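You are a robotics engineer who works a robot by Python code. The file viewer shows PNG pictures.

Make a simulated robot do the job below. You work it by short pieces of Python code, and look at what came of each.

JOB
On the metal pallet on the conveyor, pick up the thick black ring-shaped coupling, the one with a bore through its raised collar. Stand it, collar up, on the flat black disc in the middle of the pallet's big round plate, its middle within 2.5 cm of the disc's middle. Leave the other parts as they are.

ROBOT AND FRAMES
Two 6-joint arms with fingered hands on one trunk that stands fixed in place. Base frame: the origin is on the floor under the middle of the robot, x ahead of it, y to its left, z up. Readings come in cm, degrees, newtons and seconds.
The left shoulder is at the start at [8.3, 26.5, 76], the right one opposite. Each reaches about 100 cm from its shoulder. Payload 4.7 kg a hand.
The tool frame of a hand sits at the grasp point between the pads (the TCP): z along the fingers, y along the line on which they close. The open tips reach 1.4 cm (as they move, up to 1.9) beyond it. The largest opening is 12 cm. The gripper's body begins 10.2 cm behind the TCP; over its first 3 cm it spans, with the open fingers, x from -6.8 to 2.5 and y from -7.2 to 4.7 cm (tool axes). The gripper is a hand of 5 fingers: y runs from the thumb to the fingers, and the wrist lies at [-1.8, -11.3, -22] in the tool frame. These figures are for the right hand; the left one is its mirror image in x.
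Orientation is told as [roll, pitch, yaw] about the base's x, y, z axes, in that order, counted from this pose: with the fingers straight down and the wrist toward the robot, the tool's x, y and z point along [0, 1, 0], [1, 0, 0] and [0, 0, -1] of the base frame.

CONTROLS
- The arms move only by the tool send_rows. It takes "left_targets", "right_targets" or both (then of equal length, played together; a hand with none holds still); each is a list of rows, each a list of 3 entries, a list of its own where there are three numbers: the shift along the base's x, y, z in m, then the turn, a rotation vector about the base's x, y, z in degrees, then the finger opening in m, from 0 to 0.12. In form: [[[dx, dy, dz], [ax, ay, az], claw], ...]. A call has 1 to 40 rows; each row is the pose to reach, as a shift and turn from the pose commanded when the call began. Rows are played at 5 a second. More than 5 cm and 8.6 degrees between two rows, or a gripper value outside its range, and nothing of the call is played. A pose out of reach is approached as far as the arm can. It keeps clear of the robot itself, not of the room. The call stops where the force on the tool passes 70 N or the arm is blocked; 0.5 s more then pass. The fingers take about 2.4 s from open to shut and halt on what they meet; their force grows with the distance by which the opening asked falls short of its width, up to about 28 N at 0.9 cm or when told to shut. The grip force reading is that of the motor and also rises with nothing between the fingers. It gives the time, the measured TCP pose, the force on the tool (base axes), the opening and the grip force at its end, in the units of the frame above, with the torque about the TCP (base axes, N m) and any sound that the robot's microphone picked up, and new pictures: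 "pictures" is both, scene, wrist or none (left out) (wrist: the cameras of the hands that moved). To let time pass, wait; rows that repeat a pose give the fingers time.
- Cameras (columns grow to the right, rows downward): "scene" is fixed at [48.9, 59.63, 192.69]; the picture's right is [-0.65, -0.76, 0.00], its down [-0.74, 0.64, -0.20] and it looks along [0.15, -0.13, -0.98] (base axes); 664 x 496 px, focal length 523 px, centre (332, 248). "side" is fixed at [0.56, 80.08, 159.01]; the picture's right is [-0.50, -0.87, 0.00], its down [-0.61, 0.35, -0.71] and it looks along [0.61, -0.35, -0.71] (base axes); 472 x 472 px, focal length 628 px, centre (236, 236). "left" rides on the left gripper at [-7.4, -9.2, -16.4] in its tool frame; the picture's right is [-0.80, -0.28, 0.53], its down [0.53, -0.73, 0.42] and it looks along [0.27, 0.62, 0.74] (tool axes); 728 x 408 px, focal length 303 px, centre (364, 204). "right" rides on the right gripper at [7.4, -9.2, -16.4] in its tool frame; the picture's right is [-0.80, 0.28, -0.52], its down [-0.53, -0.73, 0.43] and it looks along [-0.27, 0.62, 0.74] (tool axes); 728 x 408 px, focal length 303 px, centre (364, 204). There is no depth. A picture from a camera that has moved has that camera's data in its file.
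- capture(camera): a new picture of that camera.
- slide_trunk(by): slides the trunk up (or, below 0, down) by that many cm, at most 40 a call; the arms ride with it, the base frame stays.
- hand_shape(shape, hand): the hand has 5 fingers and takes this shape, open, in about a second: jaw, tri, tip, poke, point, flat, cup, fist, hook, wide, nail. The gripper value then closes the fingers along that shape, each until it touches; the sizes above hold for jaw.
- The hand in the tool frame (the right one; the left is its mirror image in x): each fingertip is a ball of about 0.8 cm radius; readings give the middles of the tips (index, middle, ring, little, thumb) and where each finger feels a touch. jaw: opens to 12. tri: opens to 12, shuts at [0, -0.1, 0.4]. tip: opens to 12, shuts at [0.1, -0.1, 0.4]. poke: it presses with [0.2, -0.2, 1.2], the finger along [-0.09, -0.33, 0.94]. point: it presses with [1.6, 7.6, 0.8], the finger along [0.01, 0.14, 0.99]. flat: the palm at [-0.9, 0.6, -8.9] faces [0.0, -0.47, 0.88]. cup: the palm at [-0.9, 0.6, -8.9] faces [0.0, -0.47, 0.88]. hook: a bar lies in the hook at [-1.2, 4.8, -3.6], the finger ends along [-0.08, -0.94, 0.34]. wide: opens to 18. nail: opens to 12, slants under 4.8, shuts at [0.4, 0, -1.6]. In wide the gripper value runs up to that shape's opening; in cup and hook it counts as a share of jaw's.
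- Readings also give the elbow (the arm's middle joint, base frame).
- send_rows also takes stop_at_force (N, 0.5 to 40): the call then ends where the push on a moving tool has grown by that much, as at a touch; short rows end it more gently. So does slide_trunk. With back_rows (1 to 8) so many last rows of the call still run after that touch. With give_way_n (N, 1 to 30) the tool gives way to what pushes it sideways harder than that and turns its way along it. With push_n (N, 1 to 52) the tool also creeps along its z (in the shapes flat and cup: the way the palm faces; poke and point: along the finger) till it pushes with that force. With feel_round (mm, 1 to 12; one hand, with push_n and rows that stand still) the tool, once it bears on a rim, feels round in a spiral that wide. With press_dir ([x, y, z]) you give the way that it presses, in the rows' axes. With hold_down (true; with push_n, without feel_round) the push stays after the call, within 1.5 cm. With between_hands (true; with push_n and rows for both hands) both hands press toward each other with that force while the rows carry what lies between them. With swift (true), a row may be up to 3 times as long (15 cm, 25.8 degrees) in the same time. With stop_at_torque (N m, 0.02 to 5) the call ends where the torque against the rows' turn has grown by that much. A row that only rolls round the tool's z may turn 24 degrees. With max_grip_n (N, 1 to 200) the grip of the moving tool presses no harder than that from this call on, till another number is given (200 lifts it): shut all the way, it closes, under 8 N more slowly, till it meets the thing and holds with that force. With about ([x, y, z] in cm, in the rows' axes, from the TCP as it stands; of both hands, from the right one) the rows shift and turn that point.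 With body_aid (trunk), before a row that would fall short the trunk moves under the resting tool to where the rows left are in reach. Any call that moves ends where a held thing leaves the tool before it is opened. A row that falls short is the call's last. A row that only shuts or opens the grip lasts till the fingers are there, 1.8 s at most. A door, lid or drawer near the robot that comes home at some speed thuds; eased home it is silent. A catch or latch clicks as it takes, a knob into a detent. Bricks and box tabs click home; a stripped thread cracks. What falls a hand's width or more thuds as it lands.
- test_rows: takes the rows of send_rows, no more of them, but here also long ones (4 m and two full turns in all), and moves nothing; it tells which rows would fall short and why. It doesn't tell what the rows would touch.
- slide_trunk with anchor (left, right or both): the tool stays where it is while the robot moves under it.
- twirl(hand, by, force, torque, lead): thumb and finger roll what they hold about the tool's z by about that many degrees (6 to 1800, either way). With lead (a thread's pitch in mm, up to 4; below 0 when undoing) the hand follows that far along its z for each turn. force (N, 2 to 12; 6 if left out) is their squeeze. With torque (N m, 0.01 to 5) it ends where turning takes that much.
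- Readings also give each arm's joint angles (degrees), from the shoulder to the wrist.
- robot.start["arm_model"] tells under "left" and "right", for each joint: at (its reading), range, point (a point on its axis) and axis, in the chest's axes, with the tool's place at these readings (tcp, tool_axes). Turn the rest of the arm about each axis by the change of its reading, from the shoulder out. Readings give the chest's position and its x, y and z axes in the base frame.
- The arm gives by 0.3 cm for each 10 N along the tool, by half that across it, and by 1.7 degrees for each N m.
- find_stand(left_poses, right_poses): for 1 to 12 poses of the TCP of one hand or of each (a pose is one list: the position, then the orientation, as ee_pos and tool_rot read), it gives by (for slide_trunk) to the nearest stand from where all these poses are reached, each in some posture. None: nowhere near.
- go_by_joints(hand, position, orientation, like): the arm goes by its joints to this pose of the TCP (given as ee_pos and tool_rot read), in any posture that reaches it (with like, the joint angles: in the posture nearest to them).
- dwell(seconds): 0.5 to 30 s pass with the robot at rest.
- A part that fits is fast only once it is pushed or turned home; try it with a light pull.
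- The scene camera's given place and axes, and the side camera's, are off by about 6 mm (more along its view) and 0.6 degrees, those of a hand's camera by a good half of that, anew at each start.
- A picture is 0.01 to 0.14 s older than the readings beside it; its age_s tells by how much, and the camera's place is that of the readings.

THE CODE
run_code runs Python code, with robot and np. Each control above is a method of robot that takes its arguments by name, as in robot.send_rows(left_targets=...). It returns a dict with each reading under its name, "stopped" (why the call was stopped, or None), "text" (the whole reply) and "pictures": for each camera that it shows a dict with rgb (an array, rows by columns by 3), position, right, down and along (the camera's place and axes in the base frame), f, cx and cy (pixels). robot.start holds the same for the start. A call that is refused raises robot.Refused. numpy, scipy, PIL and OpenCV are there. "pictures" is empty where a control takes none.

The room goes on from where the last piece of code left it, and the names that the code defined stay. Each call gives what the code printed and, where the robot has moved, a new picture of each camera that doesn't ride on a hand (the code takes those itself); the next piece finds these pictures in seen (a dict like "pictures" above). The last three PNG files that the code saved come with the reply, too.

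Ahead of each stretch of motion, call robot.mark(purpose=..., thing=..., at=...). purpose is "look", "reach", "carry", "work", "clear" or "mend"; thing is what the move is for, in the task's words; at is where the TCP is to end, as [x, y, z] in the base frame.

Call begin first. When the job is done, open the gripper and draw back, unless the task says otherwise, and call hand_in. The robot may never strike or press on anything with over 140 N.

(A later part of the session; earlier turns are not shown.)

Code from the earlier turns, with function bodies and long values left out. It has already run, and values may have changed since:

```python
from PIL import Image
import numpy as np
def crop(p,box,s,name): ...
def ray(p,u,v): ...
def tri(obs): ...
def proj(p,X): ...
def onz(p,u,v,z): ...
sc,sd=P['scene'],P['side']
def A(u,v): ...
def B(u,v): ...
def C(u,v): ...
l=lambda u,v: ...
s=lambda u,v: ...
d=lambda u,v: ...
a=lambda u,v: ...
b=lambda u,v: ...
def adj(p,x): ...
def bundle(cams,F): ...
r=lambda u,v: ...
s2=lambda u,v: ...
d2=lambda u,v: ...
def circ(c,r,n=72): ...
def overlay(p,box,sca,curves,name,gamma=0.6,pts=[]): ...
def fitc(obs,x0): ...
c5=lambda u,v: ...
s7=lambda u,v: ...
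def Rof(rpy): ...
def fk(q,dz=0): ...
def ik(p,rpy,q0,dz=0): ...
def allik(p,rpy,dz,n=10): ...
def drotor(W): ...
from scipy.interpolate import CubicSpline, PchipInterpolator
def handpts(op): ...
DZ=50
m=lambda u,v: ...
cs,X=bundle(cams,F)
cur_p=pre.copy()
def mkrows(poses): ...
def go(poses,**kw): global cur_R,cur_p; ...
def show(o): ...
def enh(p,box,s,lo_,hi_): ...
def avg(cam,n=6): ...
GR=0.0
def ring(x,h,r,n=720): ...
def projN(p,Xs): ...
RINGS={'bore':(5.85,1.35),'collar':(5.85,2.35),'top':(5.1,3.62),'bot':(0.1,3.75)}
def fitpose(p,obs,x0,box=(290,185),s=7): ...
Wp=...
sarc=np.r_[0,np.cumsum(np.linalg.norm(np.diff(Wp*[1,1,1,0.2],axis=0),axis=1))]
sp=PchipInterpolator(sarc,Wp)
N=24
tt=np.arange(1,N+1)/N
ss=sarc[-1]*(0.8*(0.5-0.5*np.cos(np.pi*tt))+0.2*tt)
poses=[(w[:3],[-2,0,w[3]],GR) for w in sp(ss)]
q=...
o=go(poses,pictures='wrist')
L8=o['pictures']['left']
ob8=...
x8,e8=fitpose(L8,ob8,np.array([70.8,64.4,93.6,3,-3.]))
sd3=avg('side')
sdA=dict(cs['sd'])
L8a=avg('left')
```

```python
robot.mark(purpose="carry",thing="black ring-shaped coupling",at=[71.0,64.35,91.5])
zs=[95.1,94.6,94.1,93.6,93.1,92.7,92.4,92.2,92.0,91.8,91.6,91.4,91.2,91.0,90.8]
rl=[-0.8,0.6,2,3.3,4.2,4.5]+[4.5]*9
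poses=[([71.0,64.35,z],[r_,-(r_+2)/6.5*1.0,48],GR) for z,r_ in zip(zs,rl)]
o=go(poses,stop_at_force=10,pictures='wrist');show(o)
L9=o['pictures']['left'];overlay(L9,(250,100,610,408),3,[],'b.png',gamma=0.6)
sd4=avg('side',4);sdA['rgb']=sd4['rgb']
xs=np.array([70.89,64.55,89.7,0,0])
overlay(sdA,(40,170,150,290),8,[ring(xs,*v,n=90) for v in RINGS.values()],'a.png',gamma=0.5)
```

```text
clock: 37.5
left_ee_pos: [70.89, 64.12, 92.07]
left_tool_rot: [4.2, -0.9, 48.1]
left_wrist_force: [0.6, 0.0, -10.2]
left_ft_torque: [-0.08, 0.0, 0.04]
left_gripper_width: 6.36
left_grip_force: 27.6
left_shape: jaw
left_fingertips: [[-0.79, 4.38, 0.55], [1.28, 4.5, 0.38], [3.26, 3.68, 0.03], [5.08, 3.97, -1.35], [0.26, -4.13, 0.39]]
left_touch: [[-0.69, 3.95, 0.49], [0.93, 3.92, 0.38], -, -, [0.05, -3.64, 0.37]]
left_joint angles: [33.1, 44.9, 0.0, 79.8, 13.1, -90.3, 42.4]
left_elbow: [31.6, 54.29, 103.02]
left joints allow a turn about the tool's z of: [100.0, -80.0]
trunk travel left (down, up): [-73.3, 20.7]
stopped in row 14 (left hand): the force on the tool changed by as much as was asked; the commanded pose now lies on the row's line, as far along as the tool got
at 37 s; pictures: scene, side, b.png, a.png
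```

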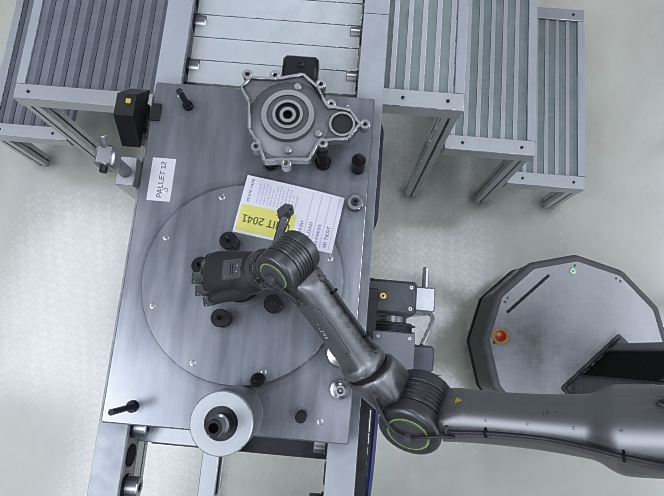

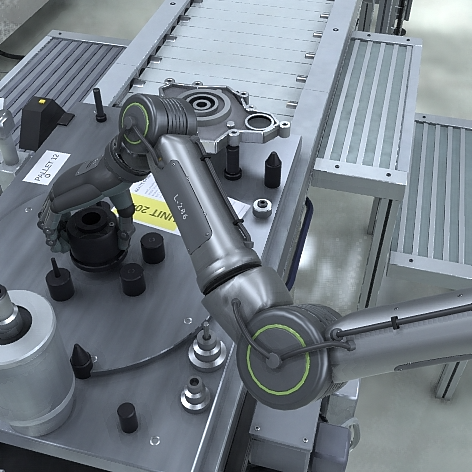

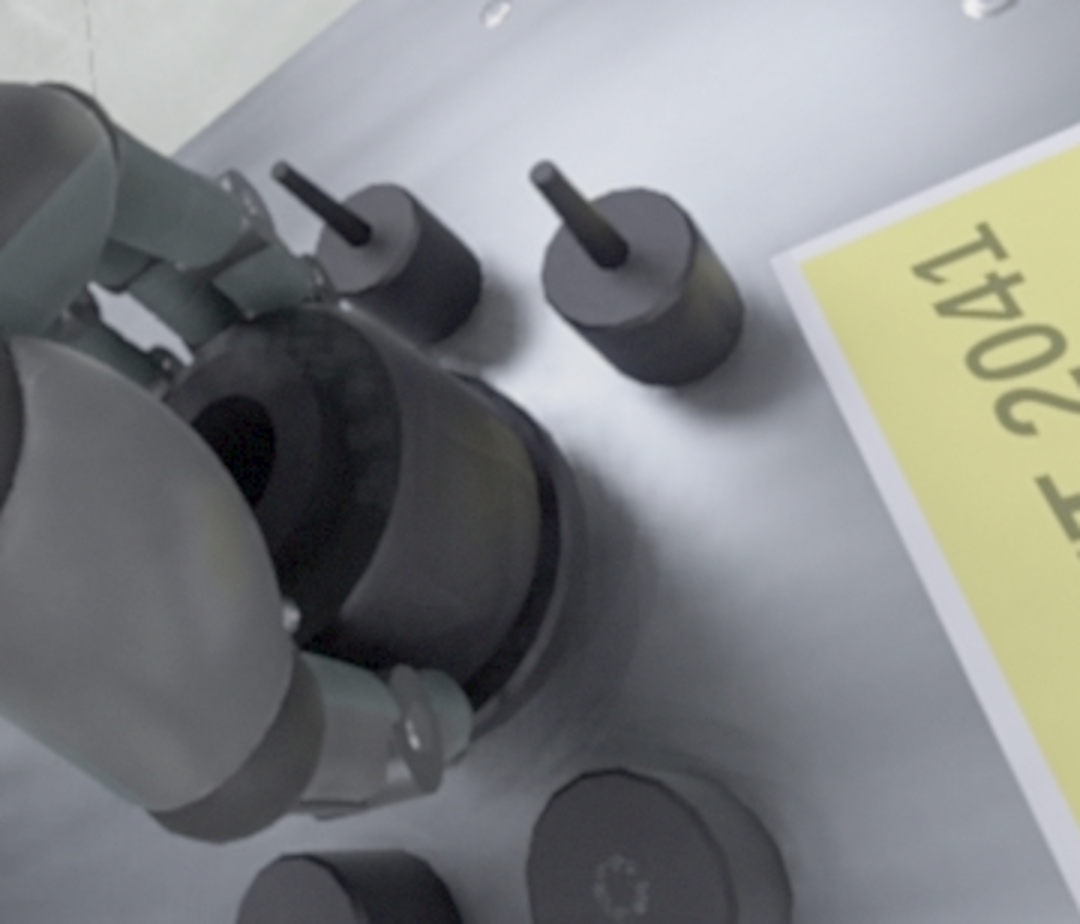

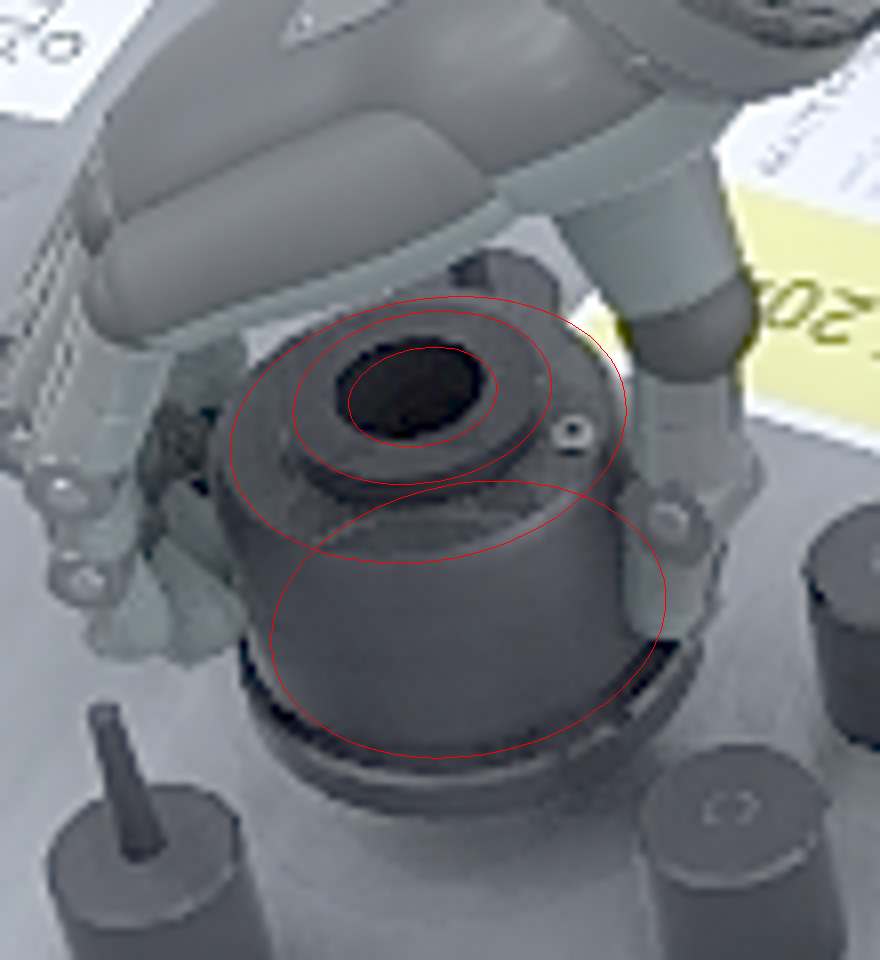

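```python
cur_p=np.array([71.0,64.35,92.07]);cur_R=Rof([4.5,-1,48]);prp=[4.5,-1,48]
o=go([([71.0,64.35,z],prp,GR) for z in(91.9,91.75,91.65,91.65,91.65)],pictures='wrist');show(o)
L10=avg('left',4);overlay(L10,(290,185,460,355),6,[],'b.png',gamma=0.45)
sd5=avg('side',4);sdA['rgb']=sd5['rgb']
overlay(sdA,(40,170,150,290),8,[ring(xs,*v,n=90) for v in RINGS.values()],'a.png',gamma=0.5)
```

```text
clock: 38.5
left_ee_pos: [70.89, 64.11, 92.03]
left_tool_rot: [4.0, -1.0, 48.0]
left_wrist_force: [0.3, 0.9, -3.0]
left_mean force: [-0.61, 1.15, -4.26]
left_ft_torque: [-0.11, 0.07, 0.06]
left_gripper_width: 6.36
left_grip_force: 27.7
left_shape: jaw
left_fingertips: [[-0.79, 4.38, 0.55], [1.28, 4.5, 0.38], [3.26, 3.68, 0.03], [5.08, 3.97, -1.35], [0.26, -4.13, 0.39]]
left_touch: [[-0.65, 3.94, 0.47], [0.98, 3.86, 0.37], -, -, [0.11, -3.56, 0.38]]
left_joint angles: [33.1, 44.8, 0.0, 79.5, 13.0, -89.9, 42.4]
left_elbow: [31.61, 54.3, 103.11]
left joints allow a turn about the tool's z of: [100.0, -80.0]
trunk travel left (down, up): [-73.3, 20.7]
at 39 s; pictures: scene, side, b.png, a.png
```

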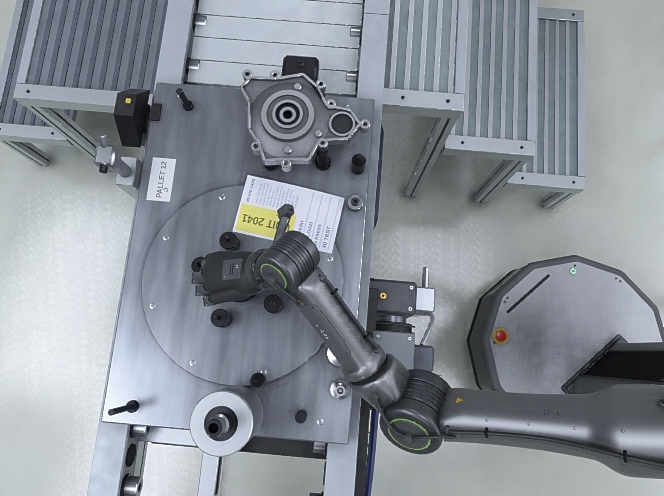

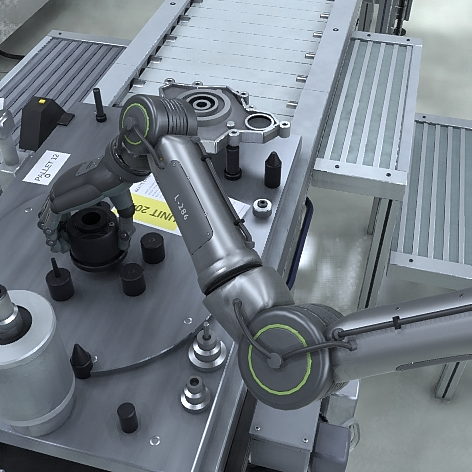

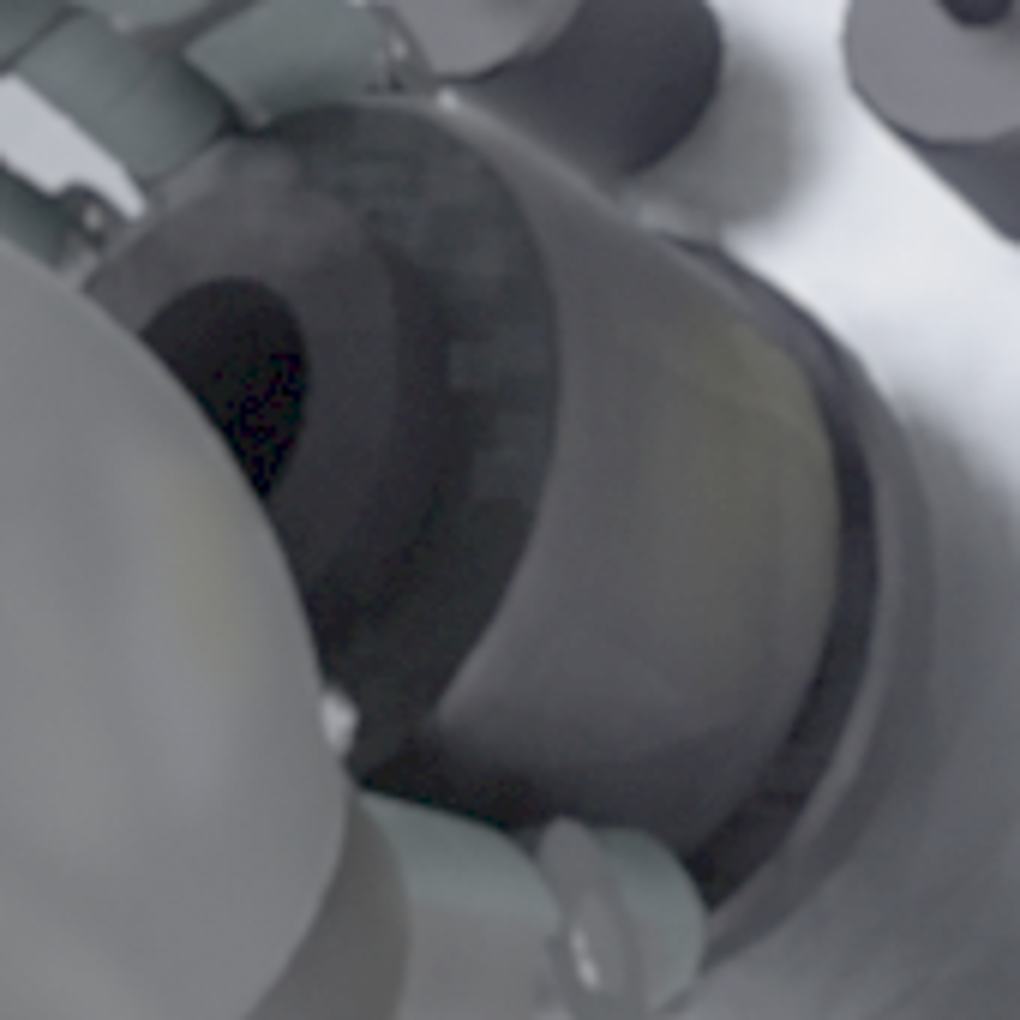

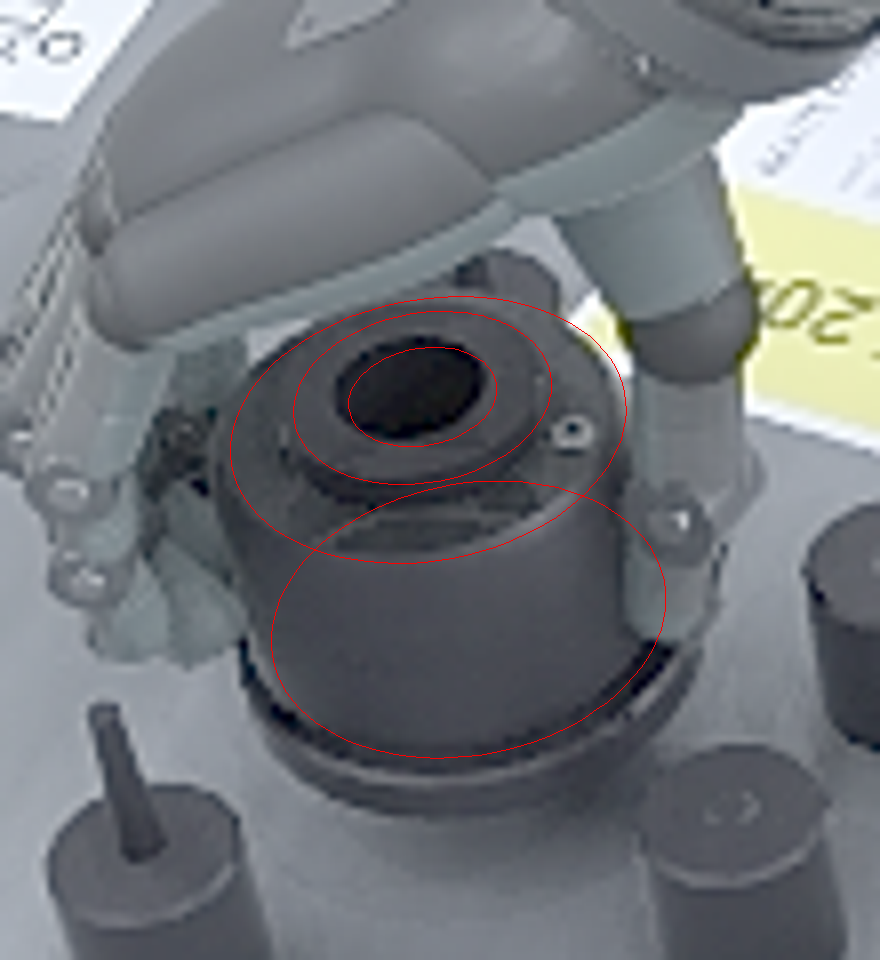

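```python
b0=np.array([71.0,64.35,91.65])
poses=[(b0,prp,0.086)]+[(b0+dv,rp,g) for dv,rp,g in(
 ([0,0,0.8],prp,.086),([0,0,2.2],prp,.086),([0,0,4.2],prp,.086),([0,0,6.6],prp,.088),([-.5,-.4,9.2],[3,-.5,47],.095),
 ([-1.8,-1.5,11.8],[1.5,0,44],.103),([-3.8,-3.1,14],[0,0,40],.111),([-6,-4.8,15.6],[-1,0,36],.118),([-7.8,-6.2,16.5],[-2,0,33],.12),([-8.6,-6.8,16.8],[-2,0,32],.12))]
t=robot.test_rows(left_targets=mkrows(poses))['text'];print(t)
if t.startswith('every'):
    robot.mark(purpose="clear",thing="black ring-shaped coupling",at=[float(v) for v in poses[-1][0]])
    o=go(poses,pictures='wrist');show(o)
    L11=avg('left',3);overlay(L11,(250,100,610,408),3,[],'b.png',gamma=0.6)
    sd6=avg('side',4);sdA['rgb']=sd6['rgb']
    overlay(sdA,(40,170,150,290),8,[ring(xs,*v,n=90) for v in RINGS.values()],'a.png',gamma=0.5)
```

```text
every row is in reach
left fingertips at the last pose, as now bent (base frame): [[66.5, 59.1, 107.8], [65.4, 60.9, 107.8], [63.7, 62.2, 108.2], [63.0, 64.0, 109.5], [58.7, 55.3, 107.9]]
clock: 43.4
left_ee_pos: [62.28, 57.26, 108.43]
left_tool_rot: [-2.0, -0.1, 32.1]
left_wrist_force: [0.3, -0.2, -0.6]
left_ft_torque: [0.0, 0.02, 0.0]
left_gripper_width: 11.53
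left_grip_force: 0.0
left_shape: jaw
left_fingertips: [[-0.81, 6.77, 0.37], [1.32, 6.81, 0.44], [3.28, 6.85, 0.03], [5.04, 6.65, -2.23], [-0.07, -6.84, 0.15]]
left_joint angles: [29.9, 65.1, 0.0, 107.5, 45.9, -100.3, 49.5]
left_elbow: [25.1, 63.85, 113.39]
left joints allow a turn about the tool's z of: [110.0, -20.0]
trunk travel left (down, up): [-73.2, 20.8]
at 43 s; pictures: scene, side, b.png, a.png
```

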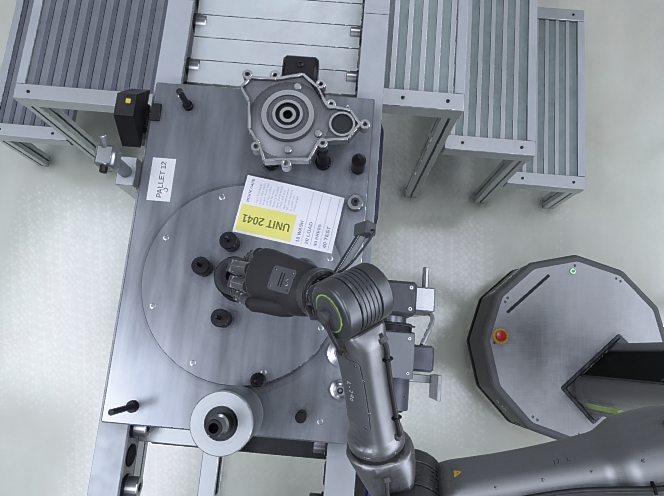

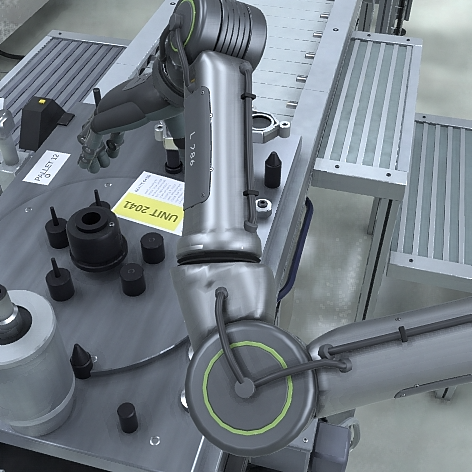

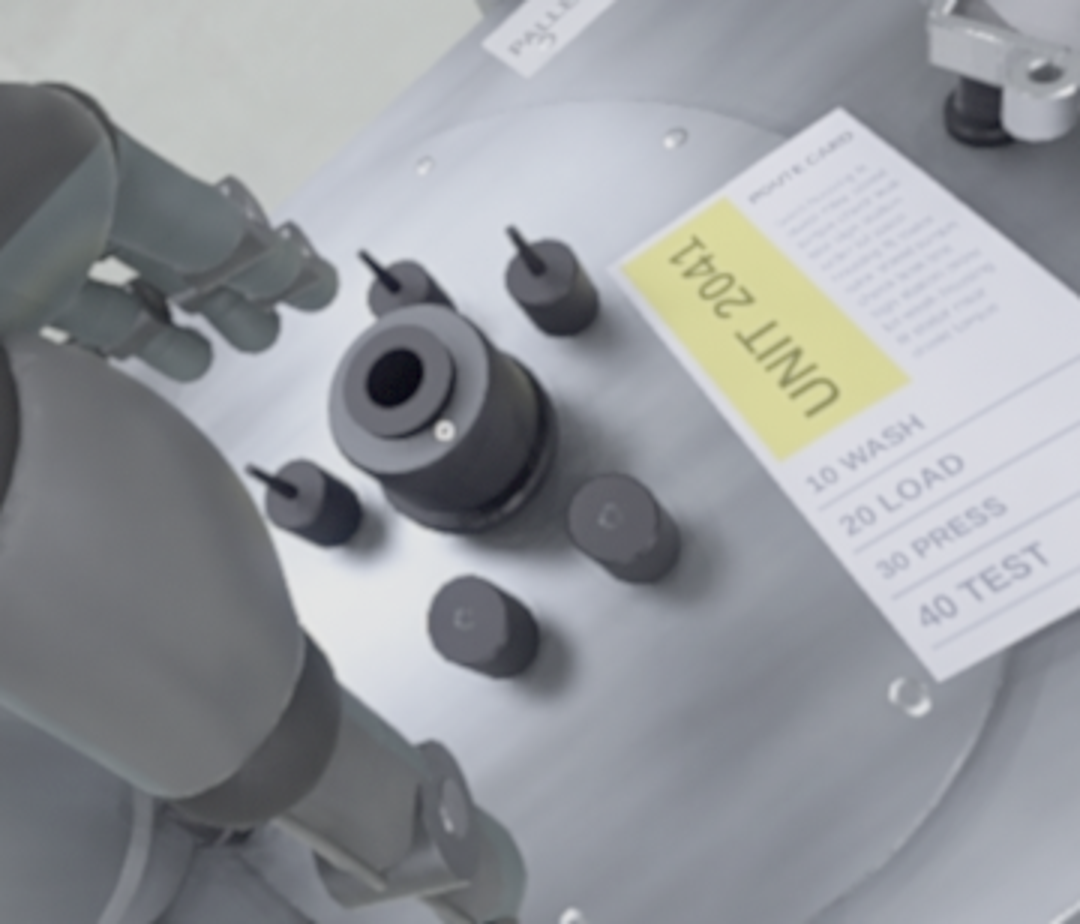

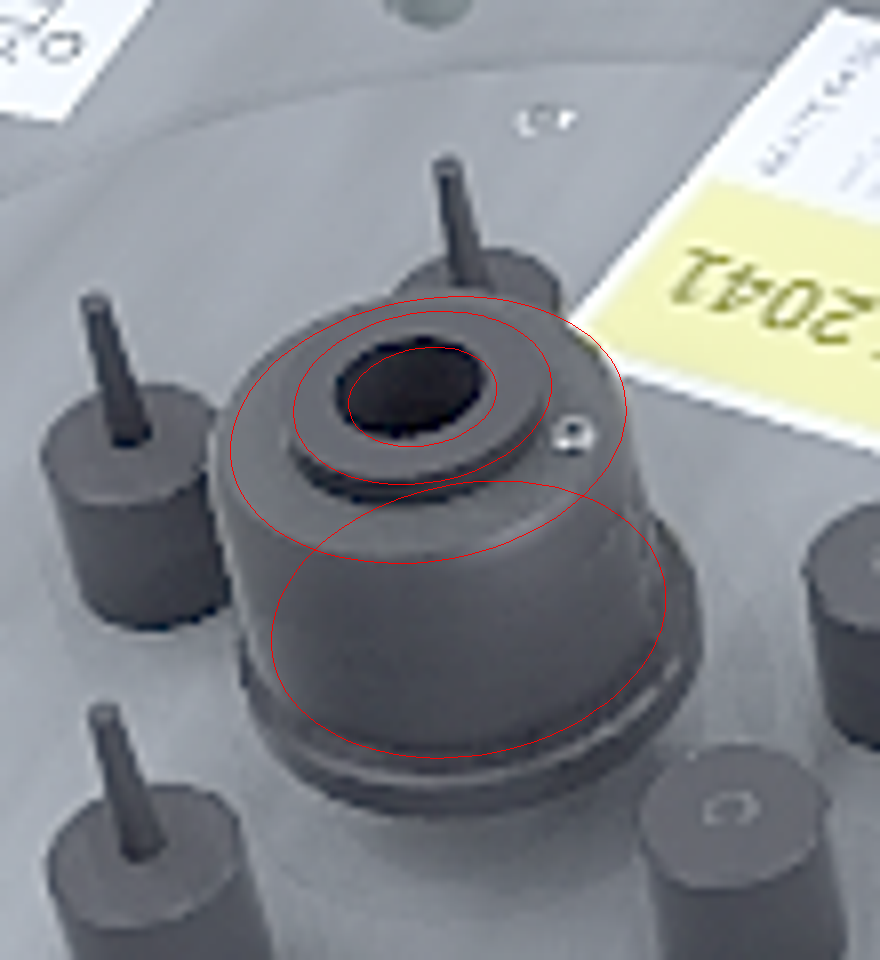

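```python
xb,eb=tri([(cs['sd'],40+410/8,170+388/8),(L11,250+394/3,100+378/3)]);print('bore',xb,eb,'offset',np.linalg.norm(xb[:2]-[70.89,64.55]).round(2))
W=Image.new('RGB',(1200,900))
for i,p in enumerate((sc,seen['scene'])):
    W.paste(Image.fromarray(p['rgb']).crop((90,40,390,490)).resize((600,900),Image.BICUBIC),(600*i,0))
W.save('a.png')
```

```text
bore [70.82 64.63 95.69] [0.2, 0.2] offset 0.11
at 43 s; pictures: a.png
```

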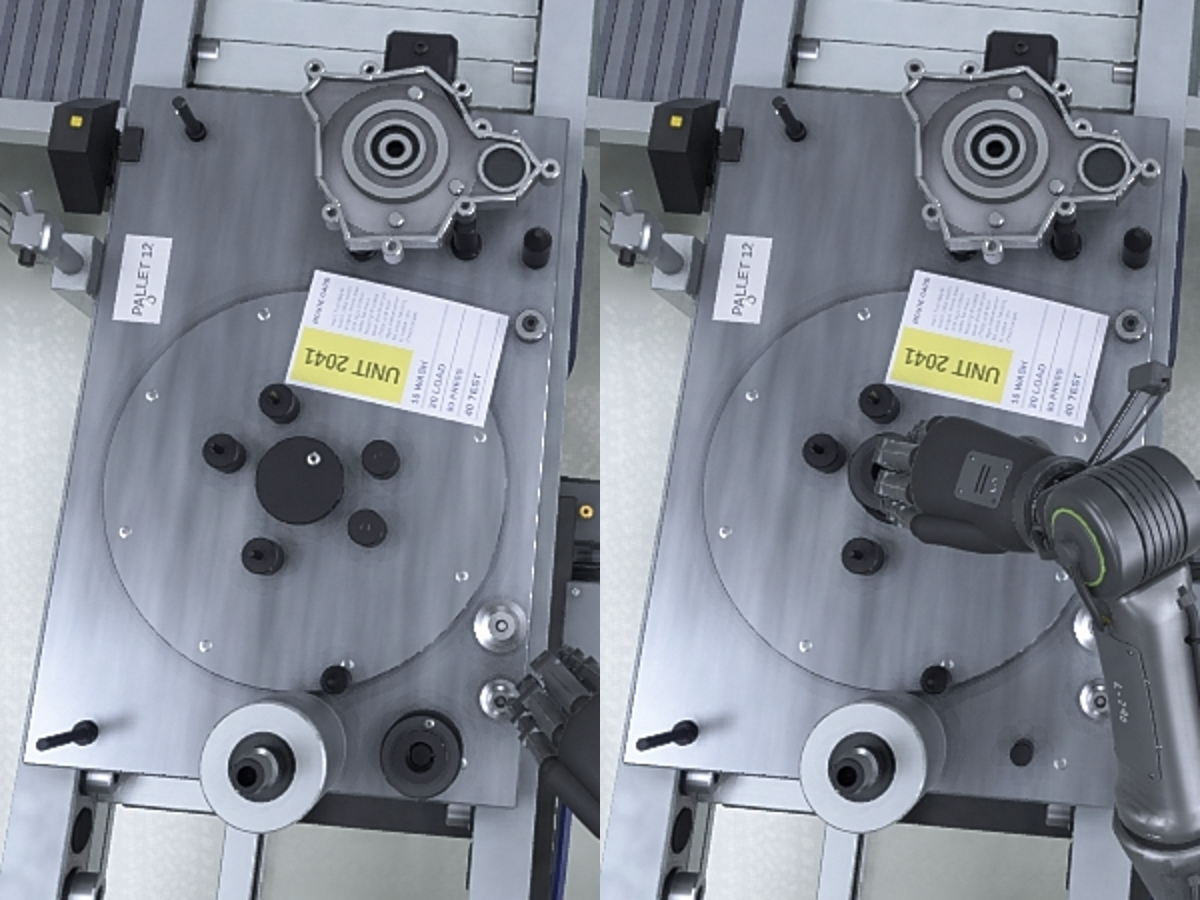

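Request:
hand_in()

```text
Handed in.
```

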